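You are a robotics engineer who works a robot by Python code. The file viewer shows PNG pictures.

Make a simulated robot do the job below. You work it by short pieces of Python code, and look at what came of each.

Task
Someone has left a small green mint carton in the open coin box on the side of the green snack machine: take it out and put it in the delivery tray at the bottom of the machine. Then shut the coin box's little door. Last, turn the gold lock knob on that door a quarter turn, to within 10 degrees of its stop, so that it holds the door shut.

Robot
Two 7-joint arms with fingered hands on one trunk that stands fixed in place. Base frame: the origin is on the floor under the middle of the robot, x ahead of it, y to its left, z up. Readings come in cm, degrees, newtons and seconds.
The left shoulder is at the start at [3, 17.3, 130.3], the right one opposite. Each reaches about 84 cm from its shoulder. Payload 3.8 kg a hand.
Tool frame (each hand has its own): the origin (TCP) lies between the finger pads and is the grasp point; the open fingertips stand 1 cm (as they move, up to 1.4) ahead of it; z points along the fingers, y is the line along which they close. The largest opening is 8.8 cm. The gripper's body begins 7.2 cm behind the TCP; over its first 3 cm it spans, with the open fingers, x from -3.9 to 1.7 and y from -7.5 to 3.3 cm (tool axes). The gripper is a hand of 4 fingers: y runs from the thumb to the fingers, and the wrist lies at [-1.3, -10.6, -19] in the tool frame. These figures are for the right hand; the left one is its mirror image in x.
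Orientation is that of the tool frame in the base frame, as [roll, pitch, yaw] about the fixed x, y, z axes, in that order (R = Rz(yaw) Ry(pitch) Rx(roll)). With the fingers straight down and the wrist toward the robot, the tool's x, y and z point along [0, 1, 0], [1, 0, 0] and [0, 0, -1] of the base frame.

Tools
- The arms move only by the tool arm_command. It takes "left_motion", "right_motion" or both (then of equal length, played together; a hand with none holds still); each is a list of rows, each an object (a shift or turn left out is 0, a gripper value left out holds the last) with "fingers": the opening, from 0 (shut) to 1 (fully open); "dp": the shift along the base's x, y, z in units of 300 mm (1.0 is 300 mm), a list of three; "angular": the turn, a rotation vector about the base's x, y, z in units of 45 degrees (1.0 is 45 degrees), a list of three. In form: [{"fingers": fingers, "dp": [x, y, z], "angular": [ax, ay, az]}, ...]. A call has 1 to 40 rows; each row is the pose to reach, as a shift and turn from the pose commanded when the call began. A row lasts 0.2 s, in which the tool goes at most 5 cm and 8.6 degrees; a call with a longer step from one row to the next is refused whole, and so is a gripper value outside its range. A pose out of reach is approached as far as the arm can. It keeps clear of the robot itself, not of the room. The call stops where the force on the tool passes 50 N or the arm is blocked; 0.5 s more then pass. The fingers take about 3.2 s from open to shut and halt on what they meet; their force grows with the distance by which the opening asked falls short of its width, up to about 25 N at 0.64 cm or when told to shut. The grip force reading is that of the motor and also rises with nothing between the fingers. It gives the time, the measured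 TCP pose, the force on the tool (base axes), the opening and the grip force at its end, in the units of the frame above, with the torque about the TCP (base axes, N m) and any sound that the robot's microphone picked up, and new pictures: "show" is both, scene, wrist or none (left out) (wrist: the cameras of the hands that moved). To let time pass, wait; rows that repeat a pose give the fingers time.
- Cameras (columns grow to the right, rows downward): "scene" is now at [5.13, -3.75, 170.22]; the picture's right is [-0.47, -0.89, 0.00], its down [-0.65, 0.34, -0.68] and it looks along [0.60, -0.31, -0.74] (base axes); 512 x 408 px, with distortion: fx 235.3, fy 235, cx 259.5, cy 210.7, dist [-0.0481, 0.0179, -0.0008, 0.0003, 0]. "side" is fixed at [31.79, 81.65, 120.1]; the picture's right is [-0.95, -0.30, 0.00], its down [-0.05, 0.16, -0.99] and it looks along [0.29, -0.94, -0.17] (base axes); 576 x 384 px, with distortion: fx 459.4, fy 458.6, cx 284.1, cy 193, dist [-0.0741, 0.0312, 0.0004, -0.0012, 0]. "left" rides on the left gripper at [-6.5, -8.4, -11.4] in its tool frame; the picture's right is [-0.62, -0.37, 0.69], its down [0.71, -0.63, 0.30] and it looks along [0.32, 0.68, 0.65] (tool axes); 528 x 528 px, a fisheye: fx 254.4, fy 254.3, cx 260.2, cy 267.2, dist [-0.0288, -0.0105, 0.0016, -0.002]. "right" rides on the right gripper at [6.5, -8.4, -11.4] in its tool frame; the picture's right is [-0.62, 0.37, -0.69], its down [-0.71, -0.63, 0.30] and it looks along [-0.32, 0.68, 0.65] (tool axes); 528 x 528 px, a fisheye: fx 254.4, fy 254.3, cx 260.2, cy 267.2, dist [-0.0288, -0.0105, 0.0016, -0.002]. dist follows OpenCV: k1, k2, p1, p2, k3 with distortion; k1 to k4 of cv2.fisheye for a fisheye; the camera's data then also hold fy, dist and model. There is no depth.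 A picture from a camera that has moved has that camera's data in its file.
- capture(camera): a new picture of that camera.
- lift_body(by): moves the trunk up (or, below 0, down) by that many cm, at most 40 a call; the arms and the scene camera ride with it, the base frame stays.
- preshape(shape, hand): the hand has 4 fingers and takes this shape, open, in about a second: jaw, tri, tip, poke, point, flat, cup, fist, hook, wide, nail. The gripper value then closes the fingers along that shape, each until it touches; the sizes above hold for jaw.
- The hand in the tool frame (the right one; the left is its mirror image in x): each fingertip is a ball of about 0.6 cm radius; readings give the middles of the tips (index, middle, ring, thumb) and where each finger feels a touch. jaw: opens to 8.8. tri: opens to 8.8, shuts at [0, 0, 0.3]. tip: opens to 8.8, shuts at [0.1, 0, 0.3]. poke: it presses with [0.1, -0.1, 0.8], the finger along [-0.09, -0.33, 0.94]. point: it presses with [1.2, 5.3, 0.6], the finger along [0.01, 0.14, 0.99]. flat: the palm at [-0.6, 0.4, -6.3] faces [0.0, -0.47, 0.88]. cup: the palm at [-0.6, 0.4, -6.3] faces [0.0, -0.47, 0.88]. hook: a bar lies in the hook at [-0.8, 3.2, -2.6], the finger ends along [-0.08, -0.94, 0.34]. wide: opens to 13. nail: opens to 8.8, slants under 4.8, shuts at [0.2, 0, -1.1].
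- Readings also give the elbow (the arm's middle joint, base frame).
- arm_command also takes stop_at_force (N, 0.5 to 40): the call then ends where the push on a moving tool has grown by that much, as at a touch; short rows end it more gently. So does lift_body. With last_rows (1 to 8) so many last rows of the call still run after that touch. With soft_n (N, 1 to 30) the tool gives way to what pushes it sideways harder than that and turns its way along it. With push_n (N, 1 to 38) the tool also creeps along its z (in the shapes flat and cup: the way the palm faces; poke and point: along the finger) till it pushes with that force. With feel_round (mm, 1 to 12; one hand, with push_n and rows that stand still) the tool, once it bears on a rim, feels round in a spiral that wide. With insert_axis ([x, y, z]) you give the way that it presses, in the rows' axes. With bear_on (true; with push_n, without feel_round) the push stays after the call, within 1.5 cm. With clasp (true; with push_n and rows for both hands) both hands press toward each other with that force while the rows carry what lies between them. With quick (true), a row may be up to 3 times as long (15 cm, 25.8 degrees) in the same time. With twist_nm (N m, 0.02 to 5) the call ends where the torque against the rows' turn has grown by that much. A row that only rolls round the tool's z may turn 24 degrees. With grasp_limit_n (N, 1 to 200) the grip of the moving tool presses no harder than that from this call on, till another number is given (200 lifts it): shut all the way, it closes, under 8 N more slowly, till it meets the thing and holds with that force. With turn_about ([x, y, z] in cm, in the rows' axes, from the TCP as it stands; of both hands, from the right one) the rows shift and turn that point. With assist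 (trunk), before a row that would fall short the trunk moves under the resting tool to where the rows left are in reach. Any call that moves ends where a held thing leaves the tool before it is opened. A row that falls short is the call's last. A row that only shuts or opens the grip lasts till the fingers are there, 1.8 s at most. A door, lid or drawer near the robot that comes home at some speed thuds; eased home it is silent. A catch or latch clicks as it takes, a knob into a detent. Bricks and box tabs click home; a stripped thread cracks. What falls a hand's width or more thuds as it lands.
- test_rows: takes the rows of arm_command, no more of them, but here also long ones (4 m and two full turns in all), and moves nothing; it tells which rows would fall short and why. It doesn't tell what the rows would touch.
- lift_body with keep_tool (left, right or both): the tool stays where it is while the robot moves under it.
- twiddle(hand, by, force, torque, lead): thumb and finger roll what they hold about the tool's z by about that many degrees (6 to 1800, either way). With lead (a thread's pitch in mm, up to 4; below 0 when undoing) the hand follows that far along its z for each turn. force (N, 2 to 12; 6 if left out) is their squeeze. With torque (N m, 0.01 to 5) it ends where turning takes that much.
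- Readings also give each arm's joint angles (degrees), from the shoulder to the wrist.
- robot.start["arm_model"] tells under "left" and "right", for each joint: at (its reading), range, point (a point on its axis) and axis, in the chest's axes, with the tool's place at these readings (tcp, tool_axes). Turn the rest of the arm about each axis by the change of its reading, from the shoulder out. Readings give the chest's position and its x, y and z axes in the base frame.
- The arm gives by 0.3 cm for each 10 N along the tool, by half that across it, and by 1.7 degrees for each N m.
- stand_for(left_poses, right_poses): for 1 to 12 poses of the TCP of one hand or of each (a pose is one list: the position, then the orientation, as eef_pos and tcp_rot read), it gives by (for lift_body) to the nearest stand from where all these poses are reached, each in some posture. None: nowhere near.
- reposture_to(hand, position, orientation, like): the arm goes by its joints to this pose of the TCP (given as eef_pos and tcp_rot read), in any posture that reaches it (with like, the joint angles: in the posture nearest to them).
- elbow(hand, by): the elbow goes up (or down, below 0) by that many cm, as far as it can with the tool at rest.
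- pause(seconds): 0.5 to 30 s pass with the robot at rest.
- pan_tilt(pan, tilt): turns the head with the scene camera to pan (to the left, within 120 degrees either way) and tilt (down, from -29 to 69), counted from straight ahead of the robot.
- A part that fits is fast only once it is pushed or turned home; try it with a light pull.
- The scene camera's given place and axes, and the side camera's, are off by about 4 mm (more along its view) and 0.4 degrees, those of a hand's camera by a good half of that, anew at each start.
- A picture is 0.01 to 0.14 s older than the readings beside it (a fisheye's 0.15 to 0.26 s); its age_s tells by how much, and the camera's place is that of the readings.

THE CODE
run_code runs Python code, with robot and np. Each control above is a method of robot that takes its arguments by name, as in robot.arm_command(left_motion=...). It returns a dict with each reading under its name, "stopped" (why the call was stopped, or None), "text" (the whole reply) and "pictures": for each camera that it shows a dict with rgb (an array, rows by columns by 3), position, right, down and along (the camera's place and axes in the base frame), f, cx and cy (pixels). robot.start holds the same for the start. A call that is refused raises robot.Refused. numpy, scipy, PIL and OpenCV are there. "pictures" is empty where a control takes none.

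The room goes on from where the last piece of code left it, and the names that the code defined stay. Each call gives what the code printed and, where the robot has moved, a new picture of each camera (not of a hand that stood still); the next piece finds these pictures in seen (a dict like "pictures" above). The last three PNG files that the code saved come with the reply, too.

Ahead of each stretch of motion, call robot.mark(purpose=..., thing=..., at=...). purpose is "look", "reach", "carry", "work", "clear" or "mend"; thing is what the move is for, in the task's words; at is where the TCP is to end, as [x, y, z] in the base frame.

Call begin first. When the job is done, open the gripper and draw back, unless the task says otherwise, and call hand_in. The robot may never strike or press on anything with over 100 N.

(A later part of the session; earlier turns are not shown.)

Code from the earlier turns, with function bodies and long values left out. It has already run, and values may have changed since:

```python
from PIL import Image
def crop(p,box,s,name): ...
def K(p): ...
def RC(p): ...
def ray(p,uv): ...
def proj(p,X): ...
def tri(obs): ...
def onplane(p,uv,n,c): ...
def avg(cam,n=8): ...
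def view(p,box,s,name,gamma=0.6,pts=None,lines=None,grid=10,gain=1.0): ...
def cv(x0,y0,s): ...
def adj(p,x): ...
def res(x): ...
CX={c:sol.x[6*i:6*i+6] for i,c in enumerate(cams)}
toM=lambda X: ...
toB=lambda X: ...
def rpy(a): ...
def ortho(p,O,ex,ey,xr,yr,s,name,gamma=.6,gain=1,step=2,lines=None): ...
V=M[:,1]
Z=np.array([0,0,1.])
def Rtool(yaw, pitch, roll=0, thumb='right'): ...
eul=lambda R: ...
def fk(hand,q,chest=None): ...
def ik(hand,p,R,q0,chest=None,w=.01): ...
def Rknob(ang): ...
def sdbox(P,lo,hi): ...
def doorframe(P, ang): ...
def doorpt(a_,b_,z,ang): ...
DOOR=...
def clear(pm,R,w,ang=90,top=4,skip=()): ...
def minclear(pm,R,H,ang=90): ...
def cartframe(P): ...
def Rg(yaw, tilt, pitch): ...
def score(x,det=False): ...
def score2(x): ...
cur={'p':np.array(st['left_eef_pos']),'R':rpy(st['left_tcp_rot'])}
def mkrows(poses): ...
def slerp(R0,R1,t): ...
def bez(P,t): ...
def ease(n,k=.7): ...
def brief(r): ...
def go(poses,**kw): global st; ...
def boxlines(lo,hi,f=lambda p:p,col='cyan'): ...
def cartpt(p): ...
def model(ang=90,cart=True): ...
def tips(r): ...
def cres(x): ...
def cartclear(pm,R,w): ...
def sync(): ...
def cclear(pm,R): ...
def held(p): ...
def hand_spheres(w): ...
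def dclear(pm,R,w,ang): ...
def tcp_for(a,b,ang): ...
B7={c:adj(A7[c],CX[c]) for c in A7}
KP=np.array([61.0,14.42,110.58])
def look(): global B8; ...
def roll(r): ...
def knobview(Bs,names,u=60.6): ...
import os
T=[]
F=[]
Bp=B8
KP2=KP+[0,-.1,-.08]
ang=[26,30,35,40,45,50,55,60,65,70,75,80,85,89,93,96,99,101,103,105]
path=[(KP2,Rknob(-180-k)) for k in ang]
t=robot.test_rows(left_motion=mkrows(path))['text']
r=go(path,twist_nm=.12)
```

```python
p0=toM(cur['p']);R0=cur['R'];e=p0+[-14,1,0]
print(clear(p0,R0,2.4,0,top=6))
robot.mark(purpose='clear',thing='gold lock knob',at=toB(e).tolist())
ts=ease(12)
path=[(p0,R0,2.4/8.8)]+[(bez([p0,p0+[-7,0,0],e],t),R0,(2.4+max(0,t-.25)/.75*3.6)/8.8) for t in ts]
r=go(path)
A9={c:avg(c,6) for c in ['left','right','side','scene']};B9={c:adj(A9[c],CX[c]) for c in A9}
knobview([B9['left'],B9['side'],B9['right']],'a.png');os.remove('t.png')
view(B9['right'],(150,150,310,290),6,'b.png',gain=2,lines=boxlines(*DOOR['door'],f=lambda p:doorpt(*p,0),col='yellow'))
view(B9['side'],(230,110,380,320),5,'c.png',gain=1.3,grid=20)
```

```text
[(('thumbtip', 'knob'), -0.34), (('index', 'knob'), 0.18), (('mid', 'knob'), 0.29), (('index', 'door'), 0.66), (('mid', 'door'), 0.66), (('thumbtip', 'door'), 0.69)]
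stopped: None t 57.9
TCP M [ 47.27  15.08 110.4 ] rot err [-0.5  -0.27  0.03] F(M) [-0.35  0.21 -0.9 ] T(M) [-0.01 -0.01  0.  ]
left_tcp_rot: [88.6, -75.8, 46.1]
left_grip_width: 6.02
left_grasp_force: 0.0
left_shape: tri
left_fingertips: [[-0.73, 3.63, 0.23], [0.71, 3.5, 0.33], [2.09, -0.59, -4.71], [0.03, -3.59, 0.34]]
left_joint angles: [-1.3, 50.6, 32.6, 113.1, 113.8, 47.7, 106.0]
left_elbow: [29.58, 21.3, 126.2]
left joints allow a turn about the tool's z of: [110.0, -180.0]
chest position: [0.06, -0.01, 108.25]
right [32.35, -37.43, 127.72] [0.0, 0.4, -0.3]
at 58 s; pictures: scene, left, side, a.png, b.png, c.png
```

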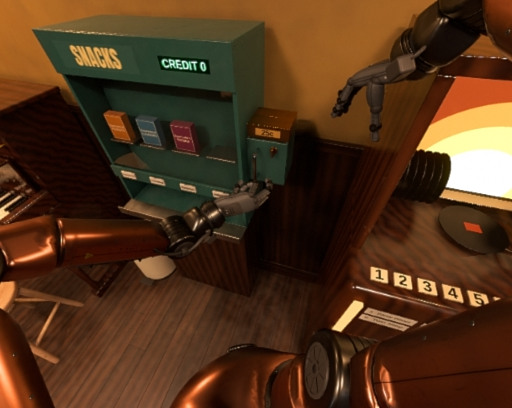

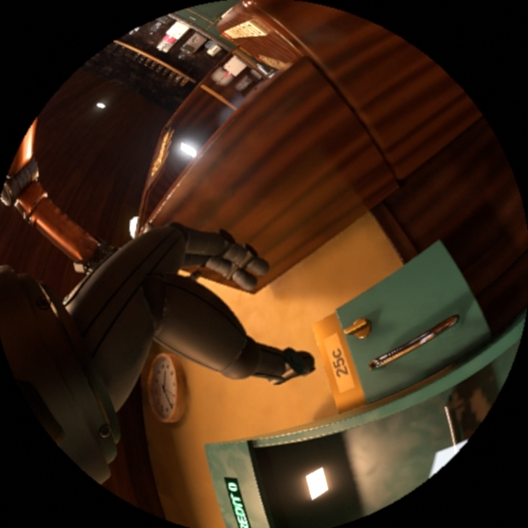

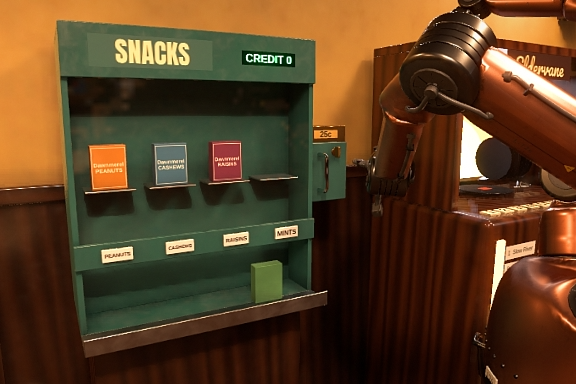

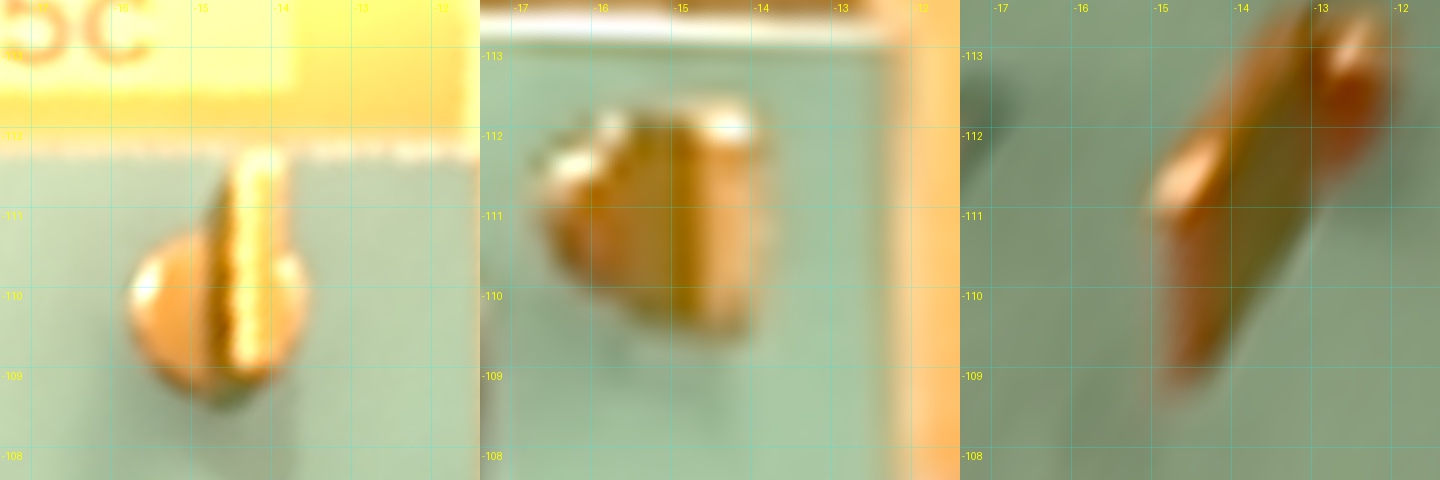

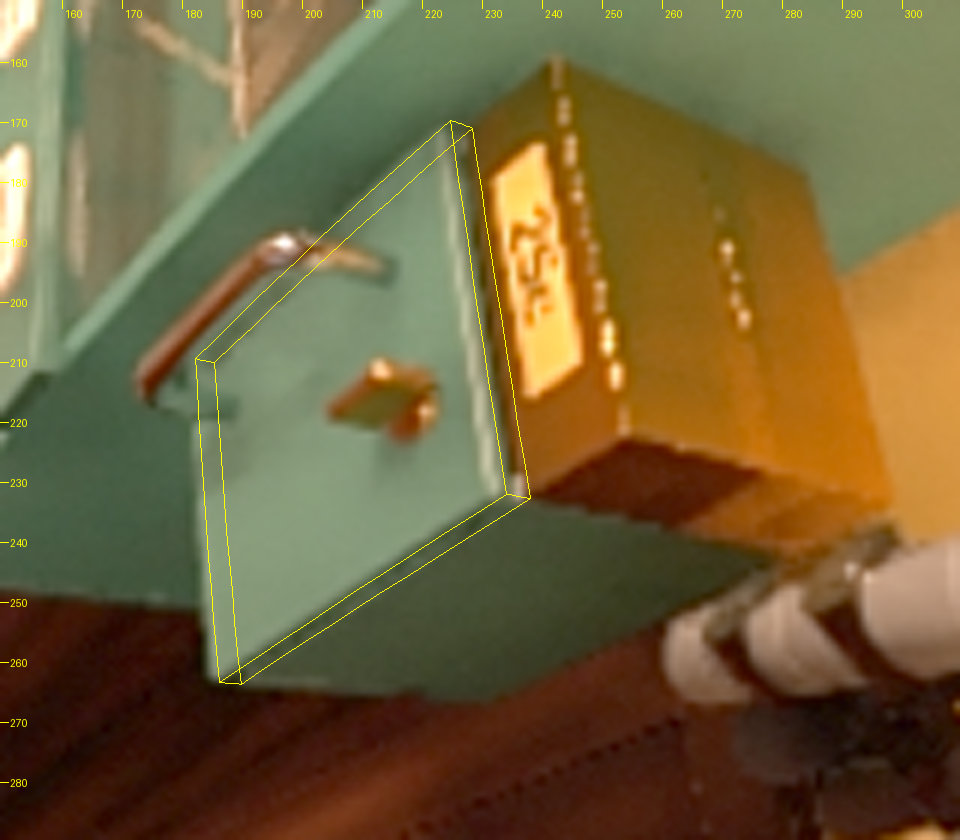

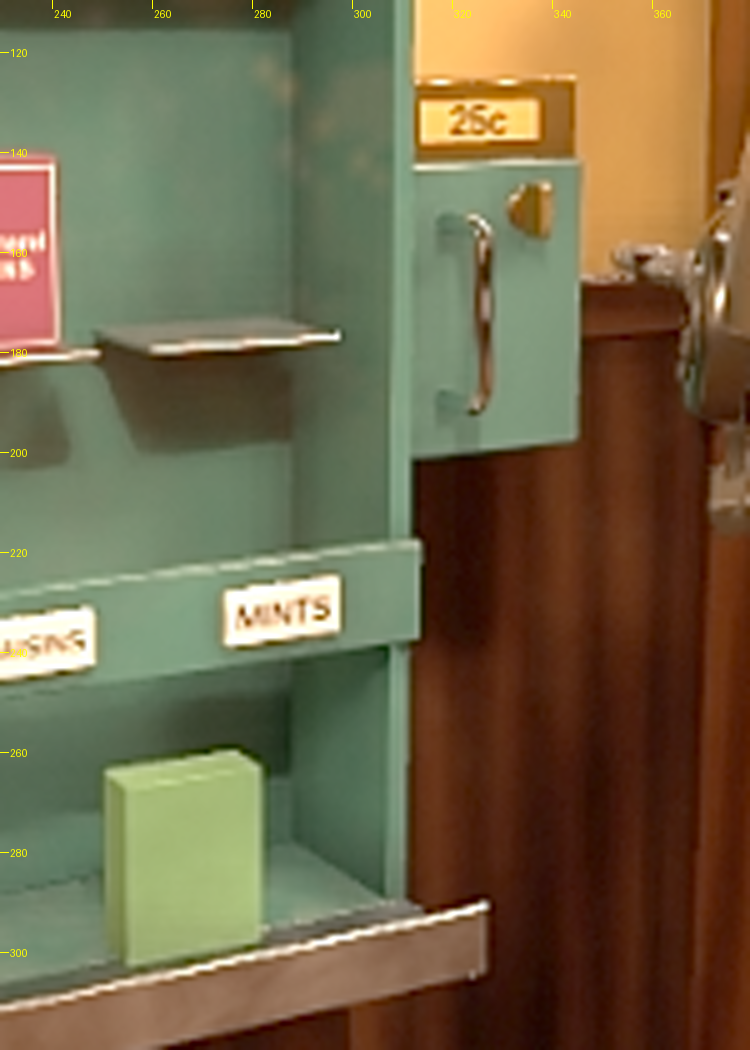

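Request:
hand_in()

```text
Handed in.
```

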